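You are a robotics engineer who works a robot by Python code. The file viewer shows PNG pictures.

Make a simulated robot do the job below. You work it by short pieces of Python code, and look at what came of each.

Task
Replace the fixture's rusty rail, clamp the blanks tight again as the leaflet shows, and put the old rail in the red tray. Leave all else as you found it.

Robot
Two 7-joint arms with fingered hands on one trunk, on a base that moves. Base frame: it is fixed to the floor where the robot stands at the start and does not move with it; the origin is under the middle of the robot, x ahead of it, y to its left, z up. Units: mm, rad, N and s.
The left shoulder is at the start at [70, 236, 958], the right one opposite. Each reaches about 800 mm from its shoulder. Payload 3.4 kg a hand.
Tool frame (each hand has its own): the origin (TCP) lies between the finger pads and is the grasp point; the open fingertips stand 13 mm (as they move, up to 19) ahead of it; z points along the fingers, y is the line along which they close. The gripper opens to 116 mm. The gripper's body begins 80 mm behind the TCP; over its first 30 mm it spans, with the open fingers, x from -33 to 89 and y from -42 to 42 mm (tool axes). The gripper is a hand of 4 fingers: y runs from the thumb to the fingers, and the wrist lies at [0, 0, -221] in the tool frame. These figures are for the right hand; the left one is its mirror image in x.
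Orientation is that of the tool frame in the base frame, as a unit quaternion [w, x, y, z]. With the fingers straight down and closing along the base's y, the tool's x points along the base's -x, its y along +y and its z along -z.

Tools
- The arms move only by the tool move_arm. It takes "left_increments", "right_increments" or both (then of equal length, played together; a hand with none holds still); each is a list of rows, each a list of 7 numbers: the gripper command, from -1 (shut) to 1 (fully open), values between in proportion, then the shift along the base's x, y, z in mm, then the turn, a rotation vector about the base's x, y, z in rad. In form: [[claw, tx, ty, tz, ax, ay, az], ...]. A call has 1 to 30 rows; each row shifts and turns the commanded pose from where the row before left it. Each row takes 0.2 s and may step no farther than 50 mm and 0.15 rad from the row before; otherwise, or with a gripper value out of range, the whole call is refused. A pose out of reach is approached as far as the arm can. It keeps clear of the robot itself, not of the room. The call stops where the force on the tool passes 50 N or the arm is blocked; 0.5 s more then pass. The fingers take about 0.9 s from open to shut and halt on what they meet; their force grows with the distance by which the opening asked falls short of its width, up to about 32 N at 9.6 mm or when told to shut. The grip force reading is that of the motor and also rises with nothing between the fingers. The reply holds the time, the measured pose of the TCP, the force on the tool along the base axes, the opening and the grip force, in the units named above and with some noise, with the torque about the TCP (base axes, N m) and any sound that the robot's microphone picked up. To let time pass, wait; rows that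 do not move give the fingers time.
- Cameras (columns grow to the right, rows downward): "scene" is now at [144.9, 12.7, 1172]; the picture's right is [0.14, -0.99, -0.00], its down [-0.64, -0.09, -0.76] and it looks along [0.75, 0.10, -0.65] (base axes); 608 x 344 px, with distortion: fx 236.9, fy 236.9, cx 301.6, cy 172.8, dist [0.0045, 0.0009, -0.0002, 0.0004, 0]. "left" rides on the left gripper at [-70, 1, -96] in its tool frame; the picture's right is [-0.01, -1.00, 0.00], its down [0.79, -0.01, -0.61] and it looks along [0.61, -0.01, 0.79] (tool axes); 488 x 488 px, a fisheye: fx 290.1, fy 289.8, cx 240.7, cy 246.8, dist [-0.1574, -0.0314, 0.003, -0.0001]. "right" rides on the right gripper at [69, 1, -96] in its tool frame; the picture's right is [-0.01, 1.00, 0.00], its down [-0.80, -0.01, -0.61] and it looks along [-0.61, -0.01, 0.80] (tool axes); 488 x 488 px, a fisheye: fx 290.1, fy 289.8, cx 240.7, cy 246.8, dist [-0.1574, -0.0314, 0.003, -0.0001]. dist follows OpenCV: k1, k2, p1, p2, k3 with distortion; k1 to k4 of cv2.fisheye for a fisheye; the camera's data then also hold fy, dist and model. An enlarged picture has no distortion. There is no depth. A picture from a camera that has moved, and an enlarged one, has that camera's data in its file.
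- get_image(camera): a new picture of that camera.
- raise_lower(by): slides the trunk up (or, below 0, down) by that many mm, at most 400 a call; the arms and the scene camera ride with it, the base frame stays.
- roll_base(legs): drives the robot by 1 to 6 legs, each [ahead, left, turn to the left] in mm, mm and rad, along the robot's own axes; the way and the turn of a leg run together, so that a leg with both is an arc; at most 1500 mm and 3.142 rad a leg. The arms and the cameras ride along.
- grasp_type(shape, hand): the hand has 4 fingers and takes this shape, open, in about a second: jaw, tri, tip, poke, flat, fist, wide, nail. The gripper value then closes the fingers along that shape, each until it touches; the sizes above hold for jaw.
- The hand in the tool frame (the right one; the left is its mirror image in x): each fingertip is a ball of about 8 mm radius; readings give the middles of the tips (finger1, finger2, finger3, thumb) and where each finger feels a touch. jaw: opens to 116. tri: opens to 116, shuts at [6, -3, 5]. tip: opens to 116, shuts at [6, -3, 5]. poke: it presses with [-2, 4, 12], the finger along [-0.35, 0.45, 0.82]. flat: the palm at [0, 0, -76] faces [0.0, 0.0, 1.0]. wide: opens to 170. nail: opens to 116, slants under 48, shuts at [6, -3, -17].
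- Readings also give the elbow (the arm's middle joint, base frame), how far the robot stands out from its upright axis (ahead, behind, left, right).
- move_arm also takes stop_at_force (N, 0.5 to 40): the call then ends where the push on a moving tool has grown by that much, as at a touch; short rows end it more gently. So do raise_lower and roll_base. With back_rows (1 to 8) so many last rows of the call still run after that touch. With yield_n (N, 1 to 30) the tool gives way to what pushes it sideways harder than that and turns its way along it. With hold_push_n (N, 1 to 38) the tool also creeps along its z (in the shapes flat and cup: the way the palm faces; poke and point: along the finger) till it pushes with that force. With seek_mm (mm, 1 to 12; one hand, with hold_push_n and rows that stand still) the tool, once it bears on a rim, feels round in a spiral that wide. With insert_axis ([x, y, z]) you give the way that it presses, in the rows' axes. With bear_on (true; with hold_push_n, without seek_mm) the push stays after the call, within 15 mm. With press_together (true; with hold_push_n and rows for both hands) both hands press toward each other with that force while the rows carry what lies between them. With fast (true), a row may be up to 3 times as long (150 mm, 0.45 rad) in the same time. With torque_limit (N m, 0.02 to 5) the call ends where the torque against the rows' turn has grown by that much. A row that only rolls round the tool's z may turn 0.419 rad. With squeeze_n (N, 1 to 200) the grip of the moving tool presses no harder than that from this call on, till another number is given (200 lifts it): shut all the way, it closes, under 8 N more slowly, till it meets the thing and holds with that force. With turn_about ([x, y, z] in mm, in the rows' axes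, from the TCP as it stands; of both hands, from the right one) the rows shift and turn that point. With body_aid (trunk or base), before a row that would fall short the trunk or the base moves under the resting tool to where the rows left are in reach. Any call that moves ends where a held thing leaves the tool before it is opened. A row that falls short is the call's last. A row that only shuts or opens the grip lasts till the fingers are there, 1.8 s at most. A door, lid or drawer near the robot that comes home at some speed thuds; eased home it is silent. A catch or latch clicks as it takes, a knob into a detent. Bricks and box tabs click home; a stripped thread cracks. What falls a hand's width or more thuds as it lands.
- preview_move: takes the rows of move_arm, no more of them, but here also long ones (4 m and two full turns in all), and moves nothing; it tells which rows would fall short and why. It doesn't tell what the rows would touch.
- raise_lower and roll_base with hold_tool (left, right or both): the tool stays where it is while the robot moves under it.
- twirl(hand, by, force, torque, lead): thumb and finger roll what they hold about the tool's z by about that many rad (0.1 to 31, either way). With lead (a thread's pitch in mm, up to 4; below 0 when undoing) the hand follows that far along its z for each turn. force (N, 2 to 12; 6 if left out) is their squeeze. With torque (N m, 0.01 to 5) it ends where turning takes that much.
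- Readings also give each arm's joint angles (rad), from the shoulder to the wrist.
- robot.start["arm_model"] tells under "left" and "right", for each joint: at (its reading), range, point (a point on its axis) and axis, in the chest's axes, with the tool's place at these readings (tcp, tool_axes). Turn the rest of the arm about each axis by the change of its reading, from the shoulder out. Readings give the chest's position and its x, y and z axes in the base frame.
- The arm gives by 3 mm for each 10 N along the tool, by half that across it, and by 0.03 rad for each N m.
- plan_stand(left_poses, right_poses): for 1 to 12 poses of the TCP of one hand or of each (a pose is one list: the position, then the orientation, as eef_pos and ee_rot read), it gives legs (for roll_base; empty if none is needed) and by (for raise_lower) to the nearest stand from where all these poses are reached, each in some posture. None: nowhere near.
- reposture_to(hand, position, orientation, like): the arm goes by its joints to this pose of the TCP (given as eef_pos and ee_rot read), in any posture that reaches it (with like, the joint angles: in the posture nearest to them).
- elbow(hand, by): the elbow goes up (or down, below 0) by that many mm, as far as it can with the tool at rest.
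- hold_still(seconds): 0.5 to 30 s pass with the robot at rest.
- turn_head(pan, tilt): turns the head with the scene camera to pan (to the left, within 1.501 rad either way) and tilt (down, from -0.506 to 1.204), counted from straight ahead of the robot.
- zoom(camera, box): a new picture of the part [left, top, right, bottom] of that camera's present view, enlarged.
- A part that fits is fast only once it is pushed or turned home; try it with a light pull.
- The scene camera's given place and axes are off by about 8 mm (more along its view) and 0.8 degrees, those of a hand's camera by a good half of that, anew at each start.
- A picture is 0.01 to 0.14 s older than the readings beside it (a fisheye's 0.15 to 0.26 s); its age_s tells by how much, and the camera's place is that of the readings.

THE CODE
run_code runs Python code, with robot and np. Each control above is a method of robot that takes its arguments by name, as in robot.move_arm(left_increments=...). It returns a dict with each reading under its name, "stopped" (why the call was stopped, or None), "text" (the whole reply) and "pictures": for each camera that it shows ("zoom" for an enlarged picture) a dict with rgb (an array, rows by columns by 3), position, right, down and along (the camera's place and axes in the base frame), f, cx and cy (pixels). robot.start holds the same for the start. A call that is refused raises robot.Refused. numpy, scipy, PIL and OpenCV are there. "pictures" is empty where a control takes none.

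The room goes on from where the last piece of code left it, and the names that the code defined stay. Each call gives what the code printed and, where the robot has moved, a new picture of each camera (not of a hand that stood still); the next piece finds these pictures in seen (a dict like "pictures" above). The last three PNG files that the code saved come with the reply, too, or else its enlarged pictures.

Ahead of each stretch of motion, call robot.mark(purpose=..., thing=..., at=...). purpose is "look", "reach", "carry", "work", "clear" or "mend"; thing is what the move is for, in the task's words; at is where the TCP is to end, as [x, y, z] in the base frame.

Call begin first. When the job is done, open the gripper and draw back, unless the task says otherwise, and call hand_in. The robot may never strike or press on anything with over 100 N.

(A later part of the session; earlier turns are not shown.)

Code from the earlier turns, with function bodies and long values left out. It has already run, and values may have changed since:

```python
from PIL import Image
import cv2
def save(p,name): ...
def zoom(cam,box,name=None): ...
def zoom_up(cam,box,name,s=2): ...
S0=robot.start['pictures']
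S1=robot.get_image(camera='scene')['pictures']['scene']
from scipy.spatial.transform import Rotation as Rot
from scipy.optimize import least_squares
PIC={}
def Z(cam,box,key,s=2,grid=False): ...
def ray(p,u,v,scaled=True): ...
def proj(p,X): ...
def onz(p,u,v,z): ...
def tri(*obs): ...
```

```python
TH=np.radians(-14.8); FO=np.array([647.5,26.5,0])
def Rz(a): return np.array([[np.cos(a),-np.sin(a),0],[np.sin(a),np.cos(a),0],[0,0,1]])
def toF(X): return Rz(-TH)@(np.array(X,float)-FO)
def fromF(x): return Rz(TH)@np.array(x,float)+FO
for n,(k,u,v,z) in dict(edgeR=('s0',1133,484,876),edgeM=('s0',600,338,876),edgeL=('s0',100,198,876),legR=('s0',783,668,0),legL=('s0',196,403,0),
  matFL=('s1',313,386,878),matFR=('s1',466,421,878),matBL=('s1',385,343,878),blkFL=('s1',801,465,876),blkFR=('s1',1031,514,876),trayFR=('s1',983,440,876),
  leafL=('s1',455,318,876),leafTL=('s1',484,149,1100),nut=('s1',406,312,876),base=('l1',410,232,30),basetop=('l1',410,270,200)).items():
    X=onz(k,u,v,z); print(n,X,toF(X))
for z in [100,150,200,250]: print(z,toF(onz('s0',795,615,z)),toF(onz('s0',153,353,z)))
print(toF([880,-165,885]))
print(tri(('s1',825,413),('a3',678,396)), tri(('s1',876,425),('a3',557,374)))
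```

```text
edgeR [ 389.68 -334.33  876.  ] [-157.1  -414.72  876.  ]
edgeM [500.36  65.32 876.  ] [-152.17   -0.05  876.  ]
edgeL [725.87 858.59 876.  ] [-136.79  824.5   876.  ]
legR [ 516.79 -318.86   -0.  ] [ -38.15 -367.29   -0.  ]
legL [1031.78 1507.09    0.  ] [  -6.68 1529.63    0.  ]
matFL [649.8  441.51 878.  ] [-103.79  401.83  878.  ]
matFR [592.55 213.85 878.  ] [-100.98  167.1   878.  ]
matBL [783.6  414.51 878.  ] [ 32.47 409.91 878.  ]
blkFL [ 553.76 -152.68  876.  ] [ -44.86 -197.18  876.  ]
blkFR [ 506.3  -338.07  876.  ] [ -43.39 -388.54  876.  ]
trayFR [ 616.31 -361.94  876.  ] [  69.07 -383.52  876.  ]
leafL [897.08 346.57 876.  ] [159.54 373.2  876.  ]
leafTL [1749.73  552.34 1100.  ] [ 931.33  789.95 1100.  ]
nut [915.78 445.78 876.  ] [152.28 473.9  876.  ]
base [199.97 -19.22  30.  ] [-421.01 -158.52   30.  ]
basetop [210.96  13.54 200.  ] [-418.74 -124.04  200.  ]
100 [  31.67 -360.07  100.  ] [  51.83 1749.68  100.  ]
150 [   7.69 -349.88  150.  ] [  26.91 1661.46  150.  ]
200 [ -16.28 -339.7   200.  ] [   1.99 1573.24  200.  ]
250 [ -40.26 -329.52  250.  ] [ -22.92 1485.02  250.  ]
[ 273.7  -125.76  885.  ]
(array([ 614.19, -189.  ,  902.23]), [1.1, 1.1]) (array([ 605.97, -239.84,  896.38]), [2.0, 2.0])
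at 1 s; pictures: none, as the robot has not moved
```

```python
AM=robot.start['arm_model']
def fk(h,q):
    m=AM[h]; R=np.eye(3); t=np.zeros(3); pts=[]
    for i in range(7):
        a=np.array(m['axis'][i]); a=a/np.linalg.norm(a); p=np.array(m['point'][i])
        pts.append(R@p+t)
        Ri=Rot.from_rotvec(a*(q[i]-m['at'][i])).as_matrix(); ti=p-Ri@p
        t=R@ti+t; R=R@Ri
    return R@np.array(m['tcp'])+t, R@np.array(m['tool_axes']).T, pts
R0=np.diag([-1.,1,-1])
def Rdown(yaw): return Rz(yaw)@R0
def ik(h,p,R,q0=None,margin=0.1):
    m=AM[h]; lo=np.array(m['range'])[:,0]; hi=np.array(m['range'])[:,1]
    if q0 is None: q0=np.array(m['at'])
    mid=(lo+hi)/2
    def f(q):
        x,Rr,_=fk(h,q); return np.r_[x-p,200*Rot.from_matrix(Rr@R.T).as_rotvec(),0.5*((q-mid)/(hi-lo)*2)**3]
    s=least_squares(f,np.clip(q0,lo+1e-3,hi-1e-3),bounds=(lo,hi)); return s.x,np.linalg.norm(s.fun[:6])
for h in AM:
    P=np.array(AM[h]['point']); print(h,np.linalg.norm(P[3]-P[1]),np.linalg.norm(P[5]-P[3]))
tests={'right':[('knobL',0,52,960,0),('knobL+',0,52,1030,0),('knobR',0,-52,960,0),('peg',22,-268,895,0),('rail+',-30,0,912,90),('rail-',-30,0,912,-90),('new',274,-126,885,0),('new up',260,-126,980,0),('tray',150,-330,900,0)],
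 'left':[('blank',0,-78,922,0),('blank up',0,-78,990,0),('mat',-35,370,890,0),('clamp+',0,-52,935,90),('clamp-',0,-52,935,-90),('blank180',0,-78,922,-179),('mat180',-35,370,890,-179)]}
for up in [120,200,280]:
    print('up',up)
    for h in tests:
        for n,u,v,z,yaw in tests[h]:
            q,e=ik(h,np.array([u+345,v+10,z-957.5-up]),Rdown(np.radians(yaw)))
            print('  ',h,n,q,round(e,1),fk(h,q)[2][3])
```

```text
left 274.9943453964099 304.8618375592458
right 275.01376329194875 304.82376875827777
up 120
   right knobL [ 1.98  0.12 -1.61  1.72  1.97 -1.52  0.01] 0.0 [ 320.51 -241.74  107.94]
   right knobL+ [ 2.11  0.11 -1.55  1.6   2.11 -1.63 -0.06] 0.0 [ 302.87 -238.19  142.53]
   right knobR [ 2.01  0.5  -1.65  2.03  1.97 -1.53 -0.07] 0.0 [ 297.89 -343.08  105.68]
   right peg [ 1.72  1.28 -1.59  2.25  1.68 -1.64 -0.61] 0.0 [ 171.24 -490.36   15.17]
   right rail+ [ 1.9   0.31 -1.66  2.03  1.86 -1.44 -1.46] 0.0 [ 322.48 -293.18   86.08]
   right rail- [ 1.92  0.31 -1.67  2.03  1.87 -1.43  1.68] 0.0 [ 321.35 -292.87   89.57]
   right new [ 1.62  0.13 -1.57  0.65  1.59 -1.62 -1.05] 0.0 [ 342.08 -242.43   14.29]
   right new up [ 1.82  0.13 -1.64  0.66  1.76 -1.74 -1.04] 0.0 [ 334.29 -243.73   66.59]
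   right tray [ 1.75  1.06 -1.68  1.63  1.66 -1.62 -1.  ] 0.0 [ 224.91 -460.09   26.42]
   left blank [ 1.97  0.09 -1.72  1.74 -1.19  1.41  0.01] 0.0 [321.93 233.52 104.6 ]
   left blank up [ 2.13  0.09 -1.68  1.66 -1.01  1.49 -0.06] 0.0 [301.71 233.6  144.39]
   left mat [ 0.54  2.02 -0.59  2.32 -1.28  1.32 -1.1 ] 0.0 [ 33.67 489.3  102.07]
   left clamp+ [ 2.02  0.19 -1.73  1.82 -1.15  1.41  1.56] 0.0 [315.61 258.99 116.64]
   left clamp- [ 2.    0.19 -1.71  1.82 -1.16  1.42 -1.57] 0.0 [317.53 259.78 112.29]
   left blank180 [ 1.54  0.08 -1.35  1.75 -1.57  1.8  -3.  ] 5.3 [342.4  229.26  -1.61]
   left mat180 [ 2.46  1.06 -2.57  2.51 -1.68  1.55 -3.  ] 145.3 [179.58 466.34 100.55]
up 200
   right knobL [ 1.79  0.12 -1.69  1.78  1.77 -1.44  0.06] 0.0 [ 336.23 -240.65   58.56]
   right knobL+ [ 1.95  0.13 -1.62  1.73  1.95 -1.51  0.01] 0.0 [ 322.78 -241.82  102.43]
   right knobR [ 1.82  0.5  -1.72  2.09  1.75 -1.44 -0.01] 0.0 [ 313.85 -343.07   59.46]
   right peg [ 1.37  1.28 -1.5   2.24  1.45 -1.51 -0.61] 0.0 [ 170.92 -490.22  -18.69]
   right rail+ [ 1.7   0.3  -1.76  2.05  1.62 -1.38 -1.41] 0.0 [ 335.6  -289.01   31.19]
   right rail- [ 1.71  0.3  -1.76  2.05  1.62 -1.38  1.73] 0.0 [ 335.53 -288.9    32.  ]
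   right new [ 1.45  0.11 -1.49  0.62  1.45 -1.51 -1.06] 0.0 [ 340.83 -238.7   -29.95]
   right new up [ 1.67  0.21 -1.62  0.82  1.67 -1.62 -0.97] 0.0 [ 339.68 -265.     27.  ]
   right tray [ 1.49  1.06 -1.57  1.63  1.53 -1.5  -0.99] 0.0 [ 225.66 -460.7   -12.88]
   left blank [ 1.75  0.08 -1.77  1.76 -1.42  1.36  0.07] 0.0 [338.74 230.96  45.28]
   left blank up [ 1.94  0.09 -1.73  1.75 -1.22  1.4   0.02] 0.0 [325.08 233.21  96.56]
   left mat [ 0.35  1.93 -0.68  2.31 -1.51  1.13 -1.02] 0.0 [ 60.44 498.22  83.11]
   left clamp+ [ 1.81  0.18 -1.78  1.85 -1.38  1.35  1.63] 0.0 [335.12 256.37  60.22]
   left clamp- [ 1.8   0.18 -1.77  1.85 -1.39  1.36 -1.51] 0.0 [335.62 256.99  57.71]
   left blank180 [ 1.6   0.1  -1.64  1.78 -1.57  1.5  -3.  ] 5.1 [342.43 236.13   6.1 ]
   left mat180 [ 2.14  1.12 -2.57  2.51 -2.02  1.48 -3.  ] 128.2 [191.97 475.94  51.35]
up 280
   right knobL [ 1.57  0.11 -1.74  1.77  1.54 -1.4   0.09] 0.0 [ 342.46 -238.34   -4.47]
   right knobL+ [ 1.77  0.12 -1.7   1.78  1.75 -1.43  0.07] 0.0 [ 337.68 -240.35   51.44]
   right knobR [ 1.59  0.49 -1.77  2.08  1.49 -1.4   0.02] 0.0 [ 321.78 -340.84   -1.01]
   right peg [ 1.05  1.22 -1.42  2.16  1.23 -1.39 -0.62] 0.0 [ 173.07 -483.8   -55.65]
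   right rail+ [ 1.44  0.29 -1.8   1.98  1.35 -1.38 -1.41] 0.0 [ 334.75 -287.23  -39.65]
   right rail- [ 1.43  0.29 -1.79  1.98  1.34 -1.39  1.73] 0.0 [ 333.95 -288.14  -43.61]
   right new [ 1.3  -0.07 -1.29  0.27  1.21 -1.38 -1.24] 0.0 [ 330.28 -188.19  -65.12]
   right new up [ 1.5   0.21 -1.56  0.82  1.53 -1.52 -0.96] 0.0 [ 340.22 -265.91  -18.87]
   right tray [ 1.23  1.01 -1.47  1.56  1.39 -1.38 -1.01] 0.0 [ 227.85 -452.84  -53.93]
   left blank [ 1.51  0.07 -1.81  1.71 -1.67  1.34  0.08] 0.0 [341.39 228.45 -23.06]
   left blank up [ 1.72  0.08 -1.77  1.76 -1.46  1.36  0.08] 0.0 [340.19 230.57  35.38]
   left mat [ 0.05  1.77 -0.61  2.22 -1.75  1.01 -0.94] 0.0 [ 88.54 507.34  40.32]
   left clamp+ [ 1.56  0.17 -1.81  1.81 -1.64  1.34  1.66] 0.0 [341.77 253.96  -8.45]
   left clamp- [ 1.57  0.17 -1.82  1.81 -1.63  1.33 -1.48] 0.0 [341.81 253.83  -7.51]
   left blank180 [ 1.63  0.04 -1.92  1.73 -1.57  1.22 -3.  ] 4.0 [341.84 219.18   8.85]
   left mat180 [ 1.82  1.18 -2.57  2.4  -2.35  1.32 -3.  ] 112.3 [189.14 482.63   7.28]
at 1 s; pictures: none, as the robot has not moved
```

```python
o,d=ray('s1',484,149); oF=toF(o); dF=Rz(-TH)@d; print('leaflet top',oF+dF*(373-oF[1])/dF[1])
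tgt=fromF([-347,0,0]); th=TH-0.001
V=np.array([[np.sin(th)/th,-(1-np.cos(th))/th],[(1-np.cos(th))/th,np.sin(th)/th]])
leg=np.linalg.solve(V,tgt[:2]-np.array([0.8,4.3])); print(tgt,leg)
robot.mark(purpose='reach',thing='fixture',at=list(map(float,fromF([87,-194,1246]))))
r=robot.raise_lower(by=150); print(r['stopped'])
r=robot.roll_base(legs=[[float(leg[0]),float(leg[1]),float(th)]]); print(r['text'])
r=robot.turn_head(pan=0.0,tilt=1.0); print(r['head pan, tilt'])
```

```text
leaflet top [ 303.06  373.   1143.26]
[312.01 115.14   0.  ] [295.1  150.57]
None
time_s: 6.5
left_eef_pos: [829.4, 229.2, 1253.9]
left_ee_rot: [0.0, 0.127, 0.992, 0.0]
left_ft_force: [-0.1, 0.5, 0.2]
left_torque: [-0.01, 0.01, -0.01]
left_grip_width: 115.8
left_grip_force: 0.1
left_shape: jaw
left_fingertips: [[-18.9, 66.5, 5.2], [19.8, 66.3, 5.5], [19.5, -65.7, 5.0], [-18.6, -65.6, 5.3]]
left_joint angles: [2.62, 0.353, -2.353, 0.86, -0.674, 2.009, -1.255]
left_elbow: [595.1, 358.1, 1326.7]
right_eef_pos: [674.8, -181.6, 1246.0]
right_ee_rot: [-0.001, 0.127, 0.992, 0.0]
right_ft_force: [-0.5, 0.3, 0.1]
right_torque: [0.02, -0.02, 0.03]
right_grip_width: 116.2
right_grip_force: 0.1
right_shape: jaw
right_fingertips: [[18.6, 66.1, 5.3], [-19.4, 66.6, 5.5], [-19.2, -65.0, 4.4], [19.2, -65.7, 5.5]]
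right_joint angles: [2.608, 0.482, -2.012, 1.176, 2.37, -2.009, -0.902]
right_elbow: [421.2, -270.8, 1320.9]
trunk travel left (down, up): [-615.0, 325.0]
robot x, y, heading: [301.1, 115.5, -0.256]
stands out: [575.0, 263.0, 385.0, 416.0]
chest position: [305.2, 111.0, 1107.6]
chest axes: [[0.9676, -0.2525, -0.002], [0.2525, 0.9676, 0.0001], [0.002, -0.0006, 1.0]]
head pan, tilt: [0.098, 0.45]
[-0.002, 1.0]
at 8 s; pictures: scene, right, left
```

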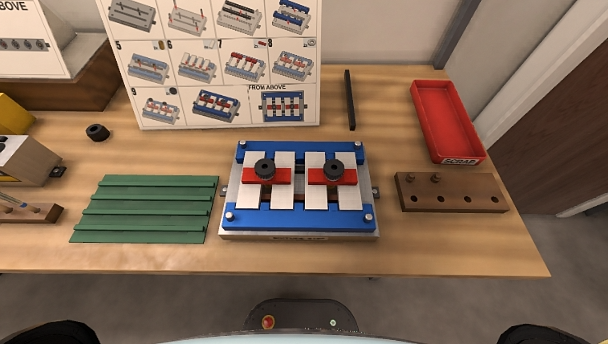

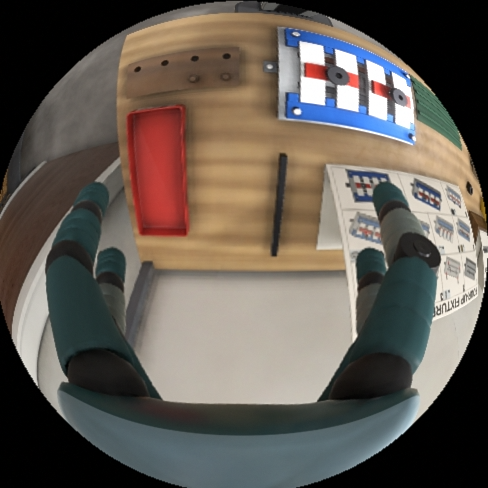

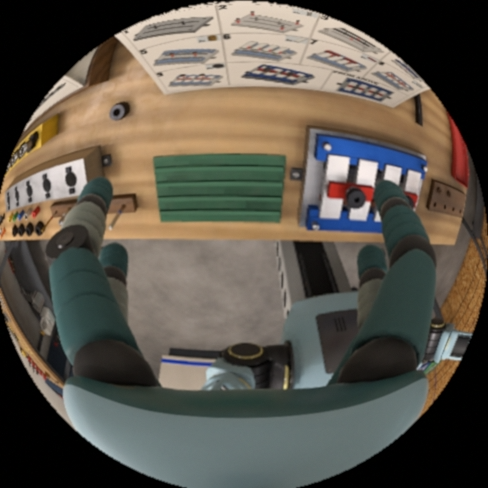

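```python
Z('scene',[205,133,395,247],'b1')
Z('right',[255,15,425,155],'b2')
Z('left',[285,115,440,245],'b3')
```

```text
at 8 s; pictures: b1.png, b2.png, b3.png
```

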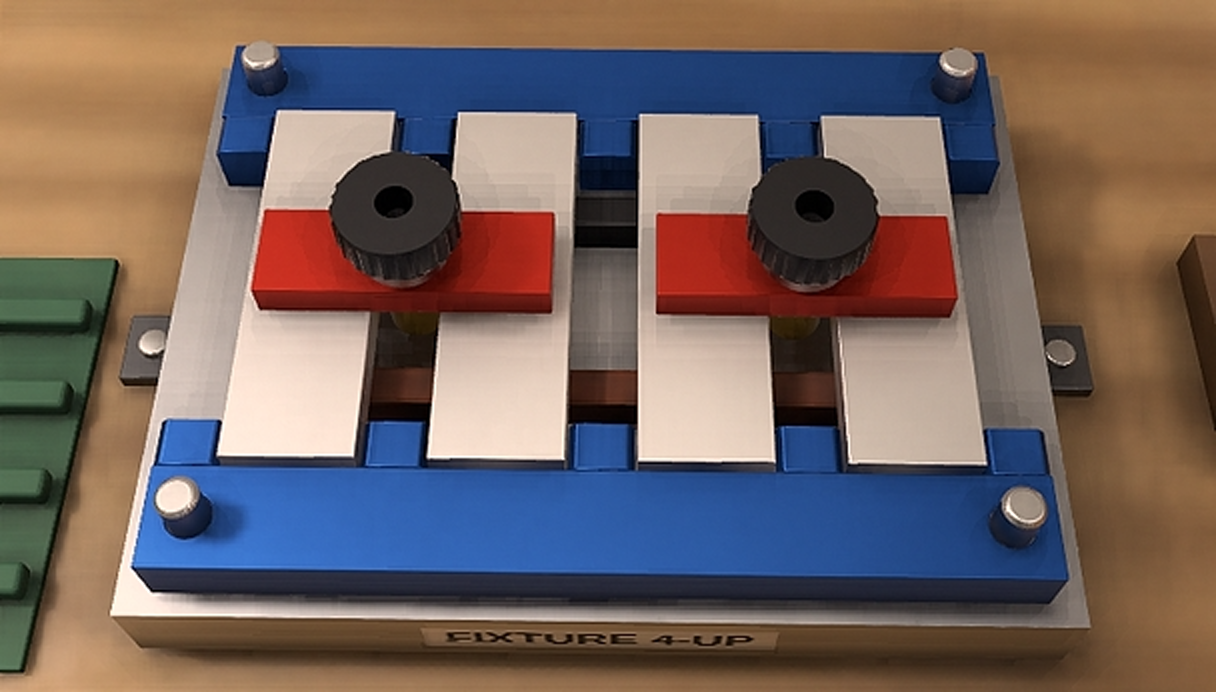

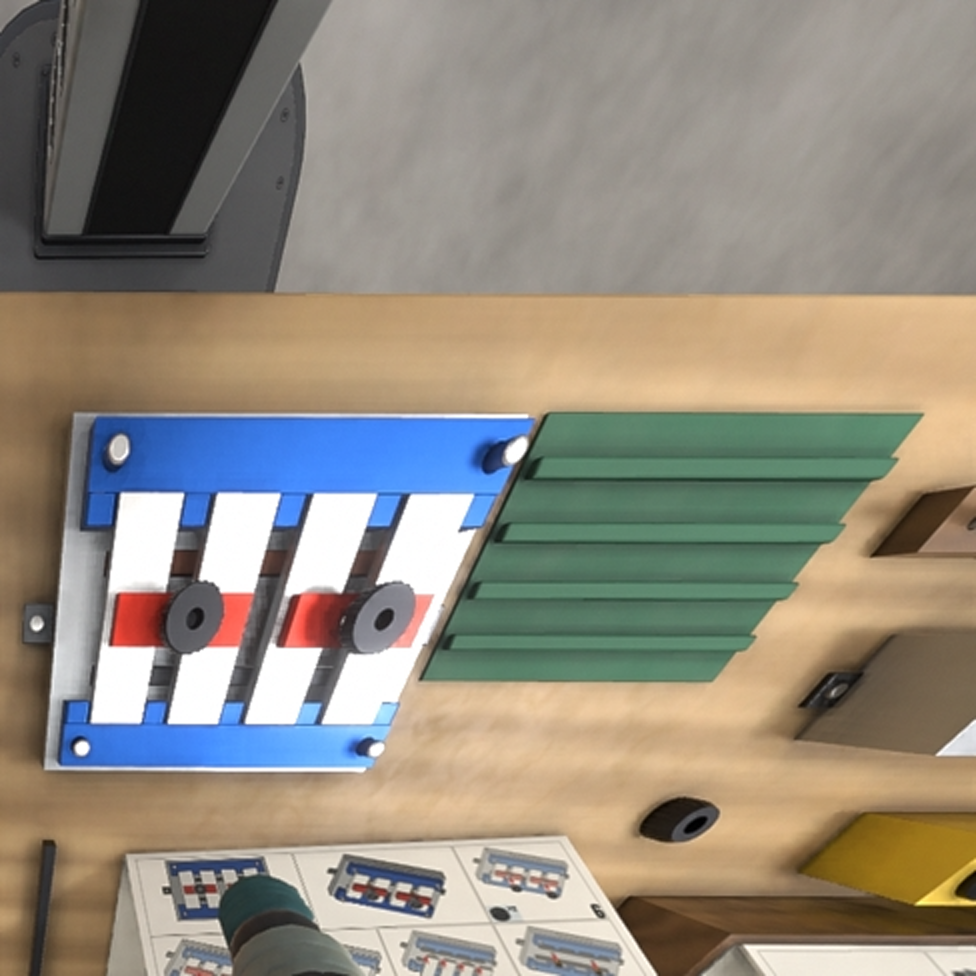

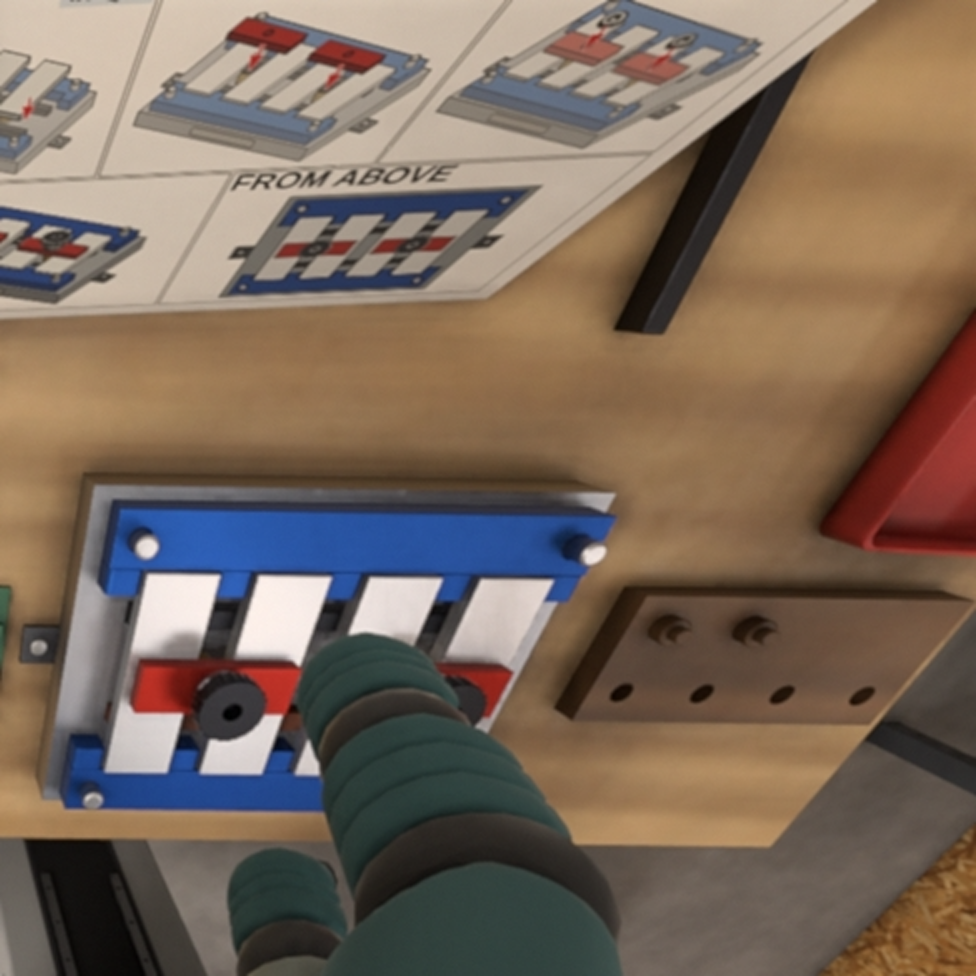

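```python
Z('scene',[215,175,316,232],'b4')
Z('scene',[285,175,386,232],'b5')
Z('scene',[250,137,351,194],'b6')
```

```text
at 8 s; pictures: b4.png, b5.png, b6.png
```

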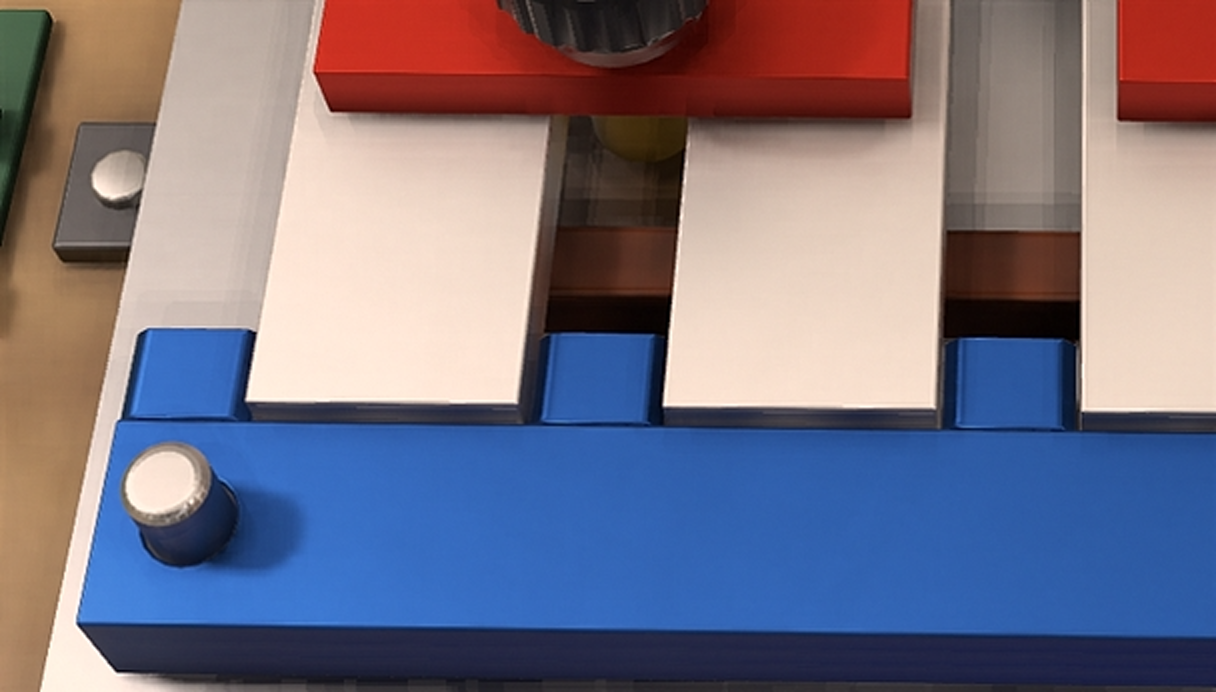

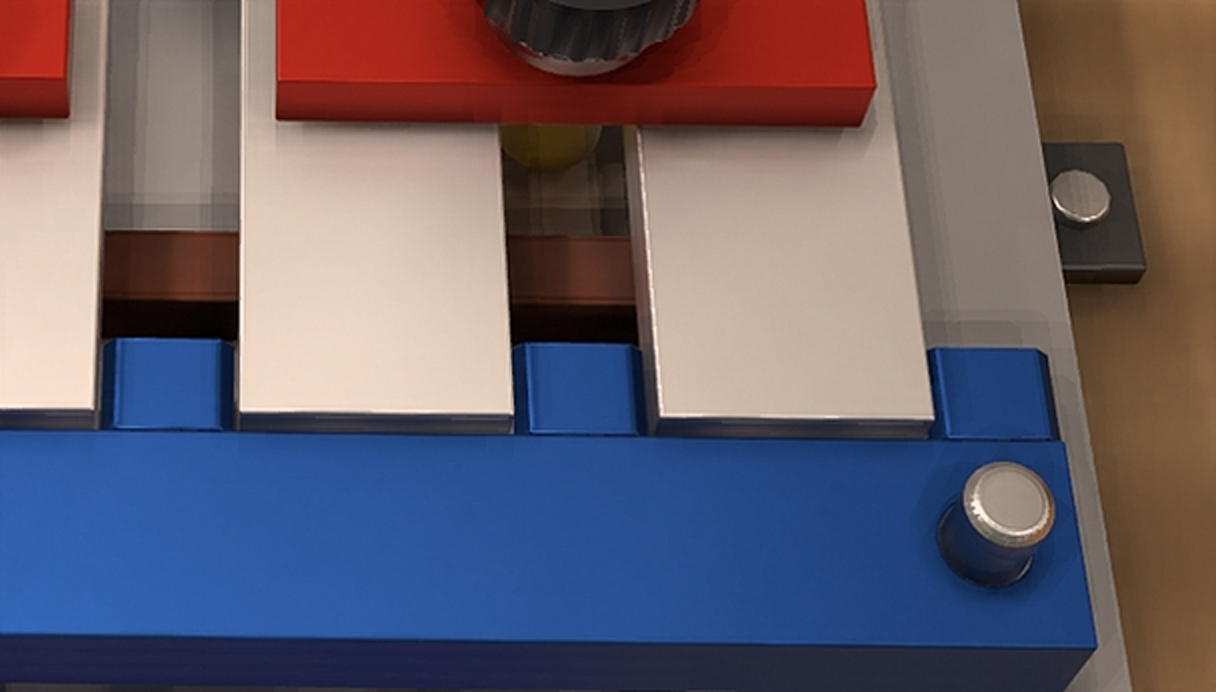

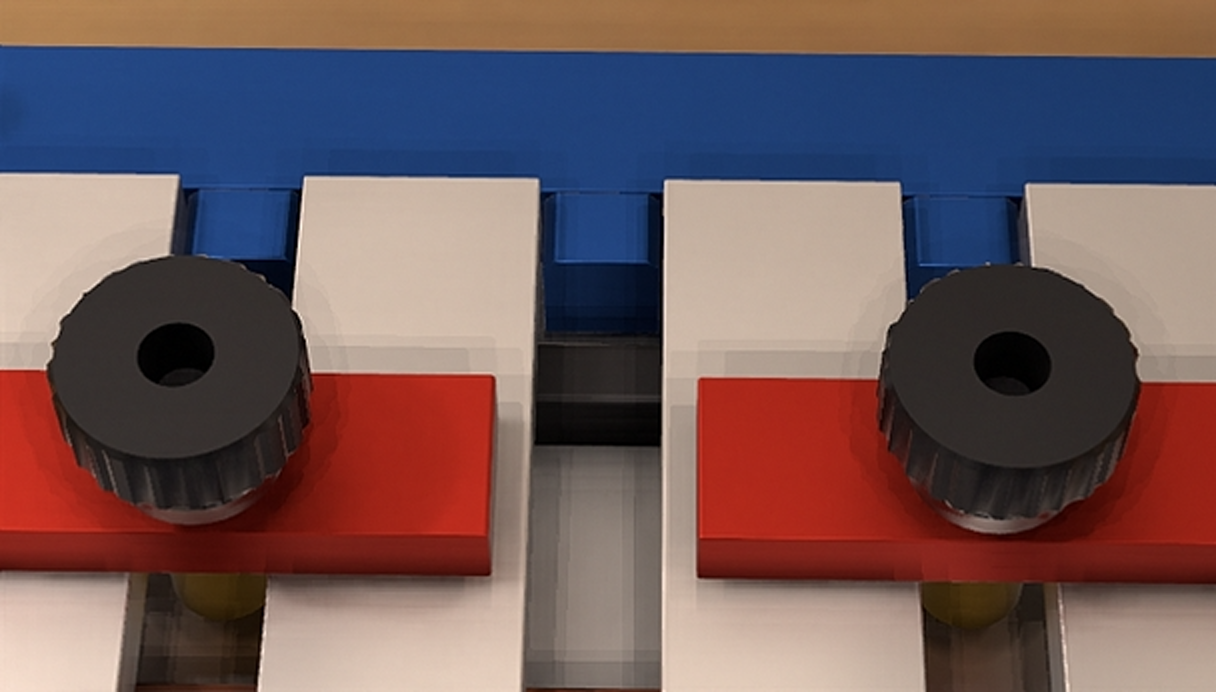

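```python
OBS=[]
def add(key,**kw):
    for n,uv in kw.items(): OBS.append((key,n,np.array(uv,float)))
add('b1',dBL=(261,54),dBR=(957,62),dFL=(177,496),dFR=(1024,505),kL=(393,201),kR=(814,205),pFL=(110,616),pFR=(1090,629),pBR=(998,76),pBL=(222,69),
 cFL=(132,568),cFR=(1068,580),cBL=(236,46),cBR=(985,53),
 b1BL=(276,111),b1BR=(394,112),b1FL=(218,456),b1FR=(355,457),b2BL=(458,112),b2BR=(576,113),b2FL=(427,458),b2FR=(565,459),
 b3BL=(639,114),b3BR=(758,115),b3FL=(637,461),b3FR=(775,462),b4BL=(821,116),b4BR=(940,117),b4FL=(848,463),b4FR=(986,465),
 sLBL=(264,210),sLBR=(554,212),sLFL=(252,290),sLFR=(552,293),sRBL=(657,213),sRBR=(947,216),sRFL=(657,294),sRFR=(958,298),tL=(152,342),tR=(1061,352))
add('b2',dFR=(118,449),dFL=(516,449),dBR=(81,747),dBL=(376,748),kR=(196,618),kL=(384,617),pFR=(74,413),pBR=(45,770),pFL=(529,415),tR=(36,623),
 b4FR=(120,492),b4FL=(184,492),b4BR=(89,723),b4BL=(142,723),b3FR=(217,492),b3FL=(280,492),b3BR=(167,724),b3BL=(219,724),
 b2FR=(314,493),b2FL=(377,493),b2BR=(245,724),b2BL=(297,724),b1FR=(411,493),b1FL=(474,494),b1BR=(323,724),b1BL=(375,724))
add('b3',dBL=(146,546),dBR=(593,553),dFL=(93,799),kL=(232,712),pBL=(93,485),pBR=(616,493),tL=(38,647),b1BL=(146,574),b1BR=(220,574),b1FL=(104,771),b1FR=(167,773),
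 b2BL=(257,575),b2BR=(331,576),b2FL=(200,773),b2FR=(263,774),b3BL=(368,577),b3BR=(442,577),b4BL=(479,578),b4BR=(553,579),x_peg1=(676,634),x_peg2=(763,634),x_h1=(622,692),x_h2=(701,693),x_h3=(782,694),x_h4=(862,695))
add('a1',dFR=(879,398),dFL=(172,253),dBR=(944,172),dBL=(368,80),kL=(418,108),kR=(754,163),tR=(1006,438),pFR=(940,561),pFL=(86,362),pBR=(1003,239),gFR=(930,645),gFL=(94,437),
 cFL=(117,305),cFR=(914,479),b1FL=(215,259),b1FR=(318,279),b2FL=(376,291),b2FR=(487,315),b3FL=(548,328),b3FR=(669,353),b4FL=(734,366),
 sLFL=(292,177),sLFR=(524,212),sLBR=(548,177),sLBL=(325,140),sRFL=(611,228),sRFR=(875,271),sRBR=(887,236),sRBL=(634,193))
add('a2',dFR=(396,238),dFL=(823,337),dBR=(260,453),tR=(235,275),pFR=(347,148),gFR=(333,118),pBR=(201,424),pFL=(840,270),x_h1=(126,230),x_h2=(28,208))
add('a3',dBR=(878,586),tR=(847,358),pBR=(804,549),x_h1=(705,299),x_h2=(579,271),x_h3=(447,242),x_h4=(309,212),x_peg1=(679,400),x_peg2=(556,377))
G0=dict(ox=647.5,oy=26.5,th=-14.8,zt=876,bu=98,bv=135,zb=904,du=77,dv=112,zd=938,cu=92,cv=125,zc=922,lu=57,w=18,p=54,zk=926,su=14,sv=38,zs=938,zn=962,tv=147,ztab=882)
SG={'F':-1,'B':1,'L':1,'R':-1}
def mpt(n,g):
    if n[0]=='d': x=[SG[n[1]]*g['du'],SG[n[2]]*g['dv'],g['zd']]
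    elif n[0]=='k': x=[0,SG[n[1]]*g['p'],g['zn']]
    elif n[0]=='p': x=[SG[n[1]]*g['bu'],SG[n[2]]*g['bv'],g['zb']]
    elif n[0]=='g': x=[SG[n[1]]*g['bu'],SG[n[2]]*g['bv'],g['zt']]
    elif n[0]=='c': x=[SG[n[1]]*g['cu'],SG[n[2]]*g['cv'],g['zc']]
    elif n[0]=='b': x=[SG[n[2]]*g['lu'],(2.5-int(n[1]))*g['p']+SG[n[3]]*g['w'],g['zk']]
    elif n[0]=='s': x=[SG[n[2]]*g['su'],SG[n[1]]*g['p']+SG[n[3]]*g['sv'],g['zs']]
    elif n[0]=='t': x=[0,SG[n[1]]*g['tv'],g['ztab']]
    return Rz(np.radians(g['th']))@np.array(x,float)+[g['ox'],g['oy'],0]
CAL={c:np.zeros(6) for c in ['scene','left','right']}
def corr(p,c,e=None):
    q=dict(p); A=np.array([p['right'],p['down'],p['along']]).T
    U,_,Vt=np.linalg.svd(A); A=U@Vt
    pos=np.array(p['position'])+A@c[:3]; A=A@Rot.from_rotvec(c[3:]/1000).as_matrix()
    if e is not None: pos=pos+e[:3]; A=Rot.from_rotvec(e[3:]/1000).as_matrix()@A
    q['position']=pos; q['right'],q['down'],q['along']=A.T; return q
def C(key): p=PIC[key]; return corr(p,CAL[p['cam']],EPS.get(key))
EPS={}; XP={}; G=dict(G0); EXTRA=[]
def BA(verbose=True):
    global G,TH,FO
    gk=list(G0); keys=sorted({o[0] for o in OBS}); xs=sorted({o[1] for o in OBS if o[1][0]=='x'}); cams=list(CAL)
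    for n in xs:
        if n not in XP:
            oo=[(C(k),*uv) for k,m,uv in OBS if m==n]; XP[n]=tri(*oo)[0] if len(oo)>1 else onz(*oo[0],890)
    x0=np.r_[[G[k] for k in gk],np.concatenate([CAL[c] for c in cams]),np.concatenate([EPS.get(k,np.zeros(6)) for k in keys]),np.concatenate([XP[n] for n in xs])]
    def unpack(x):
        i=len(gk); g=dict(zip(gk,x[:i])); cal={c:x[i+6*j:i+6*j+6] for j,c in enumerate(cams)}; i+=18
        ep={k:x[i+6*j:i+6*j+6] for j,k in enumerate(keys)}; i+=6*len(keys); xp={n:x[i+3*j:i+3*j+3] for j,n in enumerate(xs)}
        return g,cal,ep,xp
    def f(x):
        g,cal,ep,xp=unpack(x); P={k:corr(PIC[k],cal[PIC[k]['cam']],ep[k]) for k in keys}; cache={}
        def pt(n):
            if n not in cache: cache[n]=xp[n] if n[0]=='x' else mpt(n,g)
            return cache[n]
        r=[(proj(P[k],pt(n))-uv)/1.2 for k,n,uv in OBS]
        for c in cams: r.append(cal[c]/(np.array([5,5,8,9,9,9]) if c=='scene' else np.array([3,3,4,5,5,5])))
        for k in keys: r.append(ep[k]/(np.array([.3,.3,.3,.8,.8,.8])*(2 if k[0]=='a' else 1)))
        for fn in EXTRA: r.append(np.atleast_1d(fn(g,cal,xp)))
        return np.concatenate(r)
    s=least_squares(f,x0,loss='soft_l1',f_scale=2,max_nfev=25); g,cal,ep,xp=unpack(s.x)
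    G=g; CAL.update(cal); EPS.update(ep); XP.update(xp); TH=np.radians(g['th']); FO=np.array([g['ox'],g['oy'],0])
    sd=np.sqrt(np.diag(np.linalg.pinv(s.jac.T@s.jac)))
    if verbose:
        print({k:(round(g[k],2),round(sd[i],2)) for i,k in enumerate(gk)})
        for j,c in enumerate(cams): print(c,CAL[c],sd[len(gk)+6*j:len(gk)+6*j+6])
        for n in xs: print(n,toF(XP[n]))
        rr=s.fun[:2*len(OBS)].reshape(-1,2)*1.2; print('rms',np.sqrt((rr**2).mean()),[(OBS[i][0],OBS[i][1],rr[i].round(1)) for i in range(len(OBS)) if np.abs(rr[i]).max()>3])
np.set_printoptions(legacy='1.25') if int(np.__version__[0])>=2 else None
BA()
```

```text
{'ox': (647.46, 1.35), 'oy': (25.02, 1.96), 'th': (-15.13, 0.12), 'zt': (878.33, 1.7), 'bu': (97.0, 0.3), 'bv': (135.34, 0.4), 'zb': (907.69, 1.66), 'du': (75.56, 0.25), 'dv': (112.19, 0.34), 'zd': (941.13, 1.65), 'cu': (90.62, 0.32), 'cv': (125.11, 0.39), 'zc': (927.7, 1.64), 'lu': (59.99, 0.18), 'w': (19.07, 0.09), 'p': (58.13, 0.17), 'zk': (932.33, 1.64), 'su': (13.78, 0.14), 'sv': (42.86, 0.16), 'zs': (944.49, 1.65), 'zn': (969.89, 1.65), 'tv': (147.64, 0.45), 'ztab': (886.29, 1.71)}
scene [ 1.15 -4.51  1.07 -2.03 -0.47 -4.14] [2.14 1.59 1.74 1.8  1.97 1.83]
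left [-1.7   2.05 -1.23  3.24 -5.38  3.55] [2.4  2.05 2.09 3.54 2.42 2.48]
right [-0.08  1.03  2.46  1.59 -0.67 -3.03] [1.83 1.47 1.65 2.04 2.15 1.97]
x_h1 [ -20.32 -215.98  896.1 ]
x_h2 [ -20.33 -266.01  895.63]
x_h3 [ -20.28 -316.27  895.79]
x_h4 [ -20.21 -366.44  895.75]
x_peg1 [  22.15 -214.69  907.91]
x_peg2 [  22.85 -265.13  907.85]
rms 0.9308487849844881 [('b2', 'b1BL', array([-3. , -0.5])), ('a1', 'sLFL', array([-0.9, -6.2])), ('a1', 'sRFR', array([-0.4,  5.1]))]
at 8 s; pictures: none, as the robot has not moved
```

```python
def Fz(k,u,v,z): return toF(onz(C(k),u,v,z))
def Fu(k,u,v,uu):
    o,d=ray(C(k),u,v); o=toF(o); d=Rz(-TH)@d; return o+d*(uu-o[0])/d[0]
def Fv(k,u,v,vv):
    o,d=ray(C(k),u,v); o=toF(o); d=Rz(-TH)@d; return o+d*(vv-o[1])/d[1]
def Ft(*obs):
    X,e=tri(*[(C(k),u,v) for k,u,v in obs]); return toF(X),e
print('knob dia',Fz('b6',47,362,969.9),Fz('b6',302,352,969.9),'hole',Fz('b6',137,355,969.9),Fz('b6',214,353,969.9))
print('knob side',Fu('a1',752,187,-16),Fu('a1',752,223,-16),'washer',Fv('a1',712,228,-58+11),Fu('a1',750,240,-11),Fu('a1',750,251,-11))
print('washer ends',Fu('a1',712,228,0),Fu('a1',792,232,0),'neck',Fu('a1',719,222,0),Fu('a1',786,225,0))
for z in [920,922,924,926]: print('rail',z,Fz('b4',1010,231,z),Fz('b4',1010,299,z),Fz('b6',600,344,z),Fz('b6',600,402,z), Fz('b2',275,550,z),Fz('b2',270,573,z))
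print('back rail foot',Fz('b6',600,445,907.7))
print('tooth',Fz('b4',958,338,927.7),Fz('b4',1062,339,927.7),Fz('b4',958,429,927.7),Fz('b4',1010,432,927.7))
print('sleeve',Fz('b6',922,598,907.7),Fz('b6',1020,598,907.7))
Z('scene',[60,160,230,256],'c1');Z('scene',[385,150,520,226],'c2');Z('scene',[330,60,500,170],'c3')
```

```text
knob dia [ -1.63  75.83 969.9 ] [  0.49  40.57 969.9 ] hole [ -0.3   63.46 969.9 ] [  0.17  52.79 969.9 ]
knob side [-16.   -60.99 969.2 ] [-16.   -61.95 956.7 ] washer [ -4.31 -47.   946.06] [-11.   -60.89 947.83] [-11.   -61.19 943.87]
washer ends [  0.   -46.11 943.7 ] [  0.   -72.21 947.37] neck [  0.   -48.27 946.36] [  0.   -70.08 949.52]
rail 920 [-25.67   0.57 920.  ] [-36.87   0.38 920.  ] [ 36.3   -0.11 920.  ] [ 25.19  -0.28 920.  ] [-36.52   1.89 920.  ] [-25.4    2.86 920.  ]
rail 922 [-26.7    0.54 922.  ] [-37.84   0.34 922.  ] [ 34.94  -0.14 922.  ] [ 23.89  -0.31 922.  ] [-36.28   0.97 922.  ] [-25.21   1.94 922.  ]
rail 924 [-27.73   0.51 924.  ] [-38.81   0.31 924.  ] [ 33.58  -0.17 924.  ] [ 22.59  -0.34 924.  ] [-36.04   0.04 924.  ] [-25.02   1.01 924.  ]
rail 926 [-28.77   0.47 926.  ] [-39.79   0.28 926.  ] [ 32.22  -0.2  926.  ] [ 21.29  -0.37 926.  ] [-35.79  -0.88 926.  ] [-24.83   0.08 926.  ]
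back rail foot [ 24.89  -0.23 907.7 ]
tooth [-46.86   7.56 927.7 ] [-46.84  -7.28 927.7 ] [-60.84   7.18 927.7 ] [-61.2   -0.11 927.7 ]
sleeve [ -2.82 -51.14 907.7 ] [ -2.63 -66.5  907.7 ]
at 8 s; pictures: c1.png, c2.png, c3.png
```

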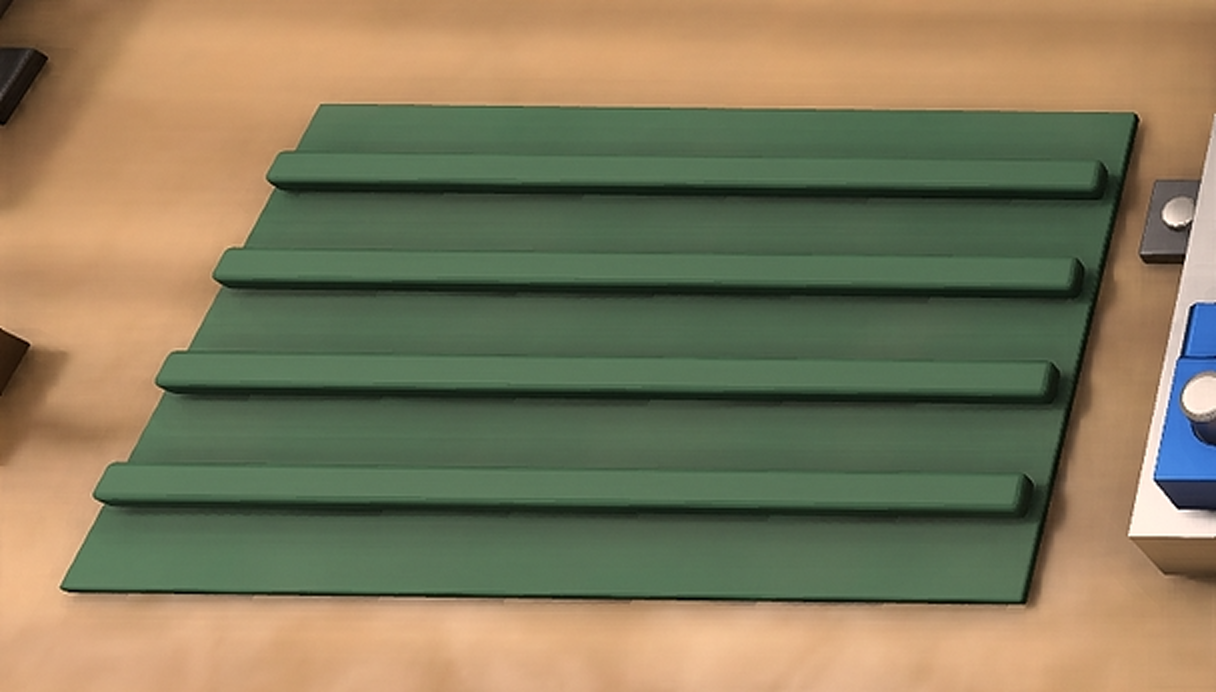

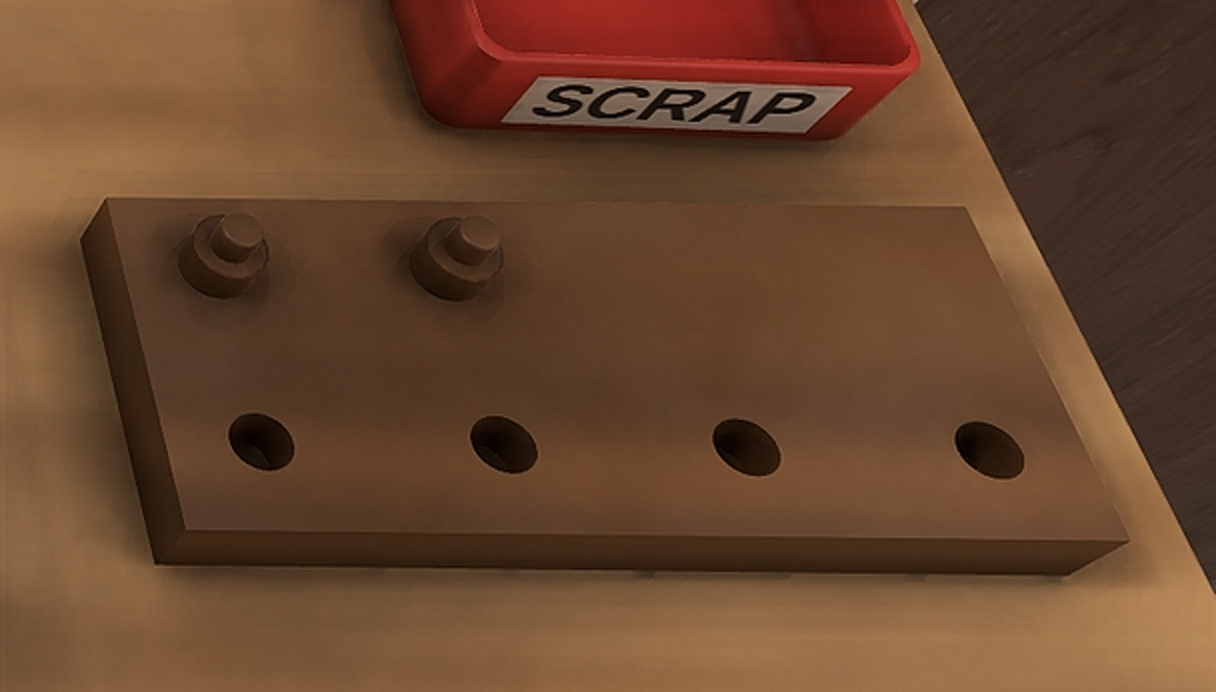

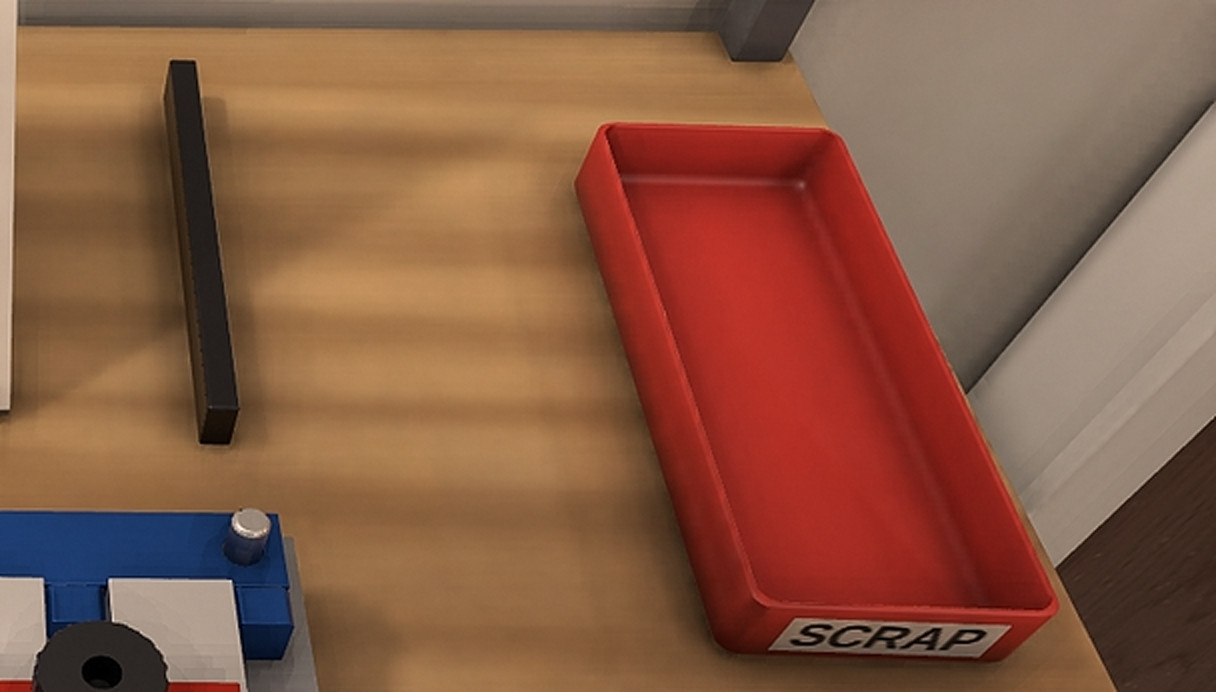

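```python
print('mat',[Fz('c1',*p,880.3) for p in [(321,104),(1136,114),(61,588),(1025,601)]])
print('ribs',[Fz('c1',*p,886.3) for p in [(700,158),(700,184),(700,255),(700,283),(600,357),(600,387),(600,469),(600,502),(283,152),(1097,162)]])
print('rib tri',Ft(('c1',1017,476),('b2',538,477)),Ft(('c1',108,463),('b2',889,476)))
print('pegs',Ft(('c2',240,230),('a3',679,400),('b3',676,634)),Ft(('c2',481,234),('a3',556,377),('b3',763,634)))
print('peg dia',Fz('c2',217,229,910),Fz('c2',264,232,910),'shoulder',Fz('c2',191,243,903),Fz('c2',269,250,903))
print('holes',[Fz('c2',*p,896) for p in [(261,442),(503,444),(746,447),(990,450)]])
print('block',[Fz('c2',*p,896) for p in [(107,198),(964,207),(186,530),(1129,541)]])
print('newrail',Fz('c3',200,443,878.3),Fz('c3',231,444,878.3))
for z in [894,896,898]: print(z,[Fz('c3',*p,z) for p in [(207,407),(239,407),(170,61),(195,61)]])
print('tray',[Fz('c3',*p,912) for p in [(603,124),(838,128),(752,607),(1060,612)]],[Fz('c3',*p,878.3) for p in [(725,652),(1003,660)]])
print('leaflet corner',Fz('c3',9,412,878.3))
Z('right',[115,40,300,265],'c4')
```

```text
mat [array([ 35.5 , 404.16, 880.3 ]), array([ 35.06, 167.98, 880.3 ]), array([-104.51,  404.22,  880.3 ]), array([-104.85,  167.33,  880.3 ])]
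ribs [array([ 15.43, 284.42, 886.3 ]), array([  7.14, 281.63, 886.3 ]), array([-14.74, 274.27, 886.3 ]), array([-23.07, 271.46, 886.3 ]), array([-44.65, 290.34, 886.3 ]), array([-52.97, 287.28, 886.3 ]), array([-74.86, 279.22, 886.3 ]), array([-83.34, 276.09, 886.3 ]), array([ 15.91, 401.7 , 886.3 ]), array([ 15.53, 173.25, 886.3 ])]
rib tri (array([-75.53, 174.11, 888.58]), [1.0, 1.0]) (array([-75.56, 400.89, 890.02]), [0.9, 0.9])
pegs (array([  22.31, -215.19,  908.69]), [1.6, 0.3, 1.3]) (array([  22.61, -265.97,  908.55]), [1.8, 0.4, 1.6])
peg dia [  22.92 -211.2   910.  ] [  22.3  -221.04  910.  ] shoulder [  23.68 -208.45  903.  ] [  22.12 -224.88  903.  ]
holes [array([ -20.42, -215.68,  896.  ]), array([ -20.26, -265.87,  896.  ]), array([ -20.33, -316.16,  896.  ]), array([ -20.4 , -366.59,  896.  ])]
block [array([  39.56, -195.94,  896.  ]), array([  39.58, -386.15,  896.  ]), array([ -40.44, -195.66,  896.  ]), array([ -40.52, -386.12,  896.  ])]
newrail [ 166.03 -116.09  878.3 ] [ 165.67 -127.74  878.3 ]
894 [array([ 169.41, -116.29,  894.  ]), array([ 169.57, -128.13,  894.  ]), array([ 378.92, -120.7 ,  894.  ]), array([ 379.08, -131.83,  894.  ])]
896 [array([ 167.48, -115.75,  896.  ]), array([ 167.64, -127.53,  896.  ]), array([ 375.96, -120.13,  896.  ]), array([ 376.11, -131.21,  896.  ])]
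898 [array([ 165.55, -115.2 ,  898.  ]), array([ 165.71, -126.92,  898.  ]), array([ 372.99, -119.56,  898.  ]), array([ 373.15, -130.59,  898.  ])]
tray [array([ 312.37, -289.78,  912.  ]), array([ 311.12, -385.58,  912.  ]), array([  66.64, -278.29,  912.  ]), array([  65.91, -376.86,  912.  ])] [array([  72.4 , -287.06,  878.3 ]), array([  70.28, -381.36,  878.3 ])]
leaflet corner [180.95 -44.43 878.3 ]
at 8 s; pictures: c4.png
```

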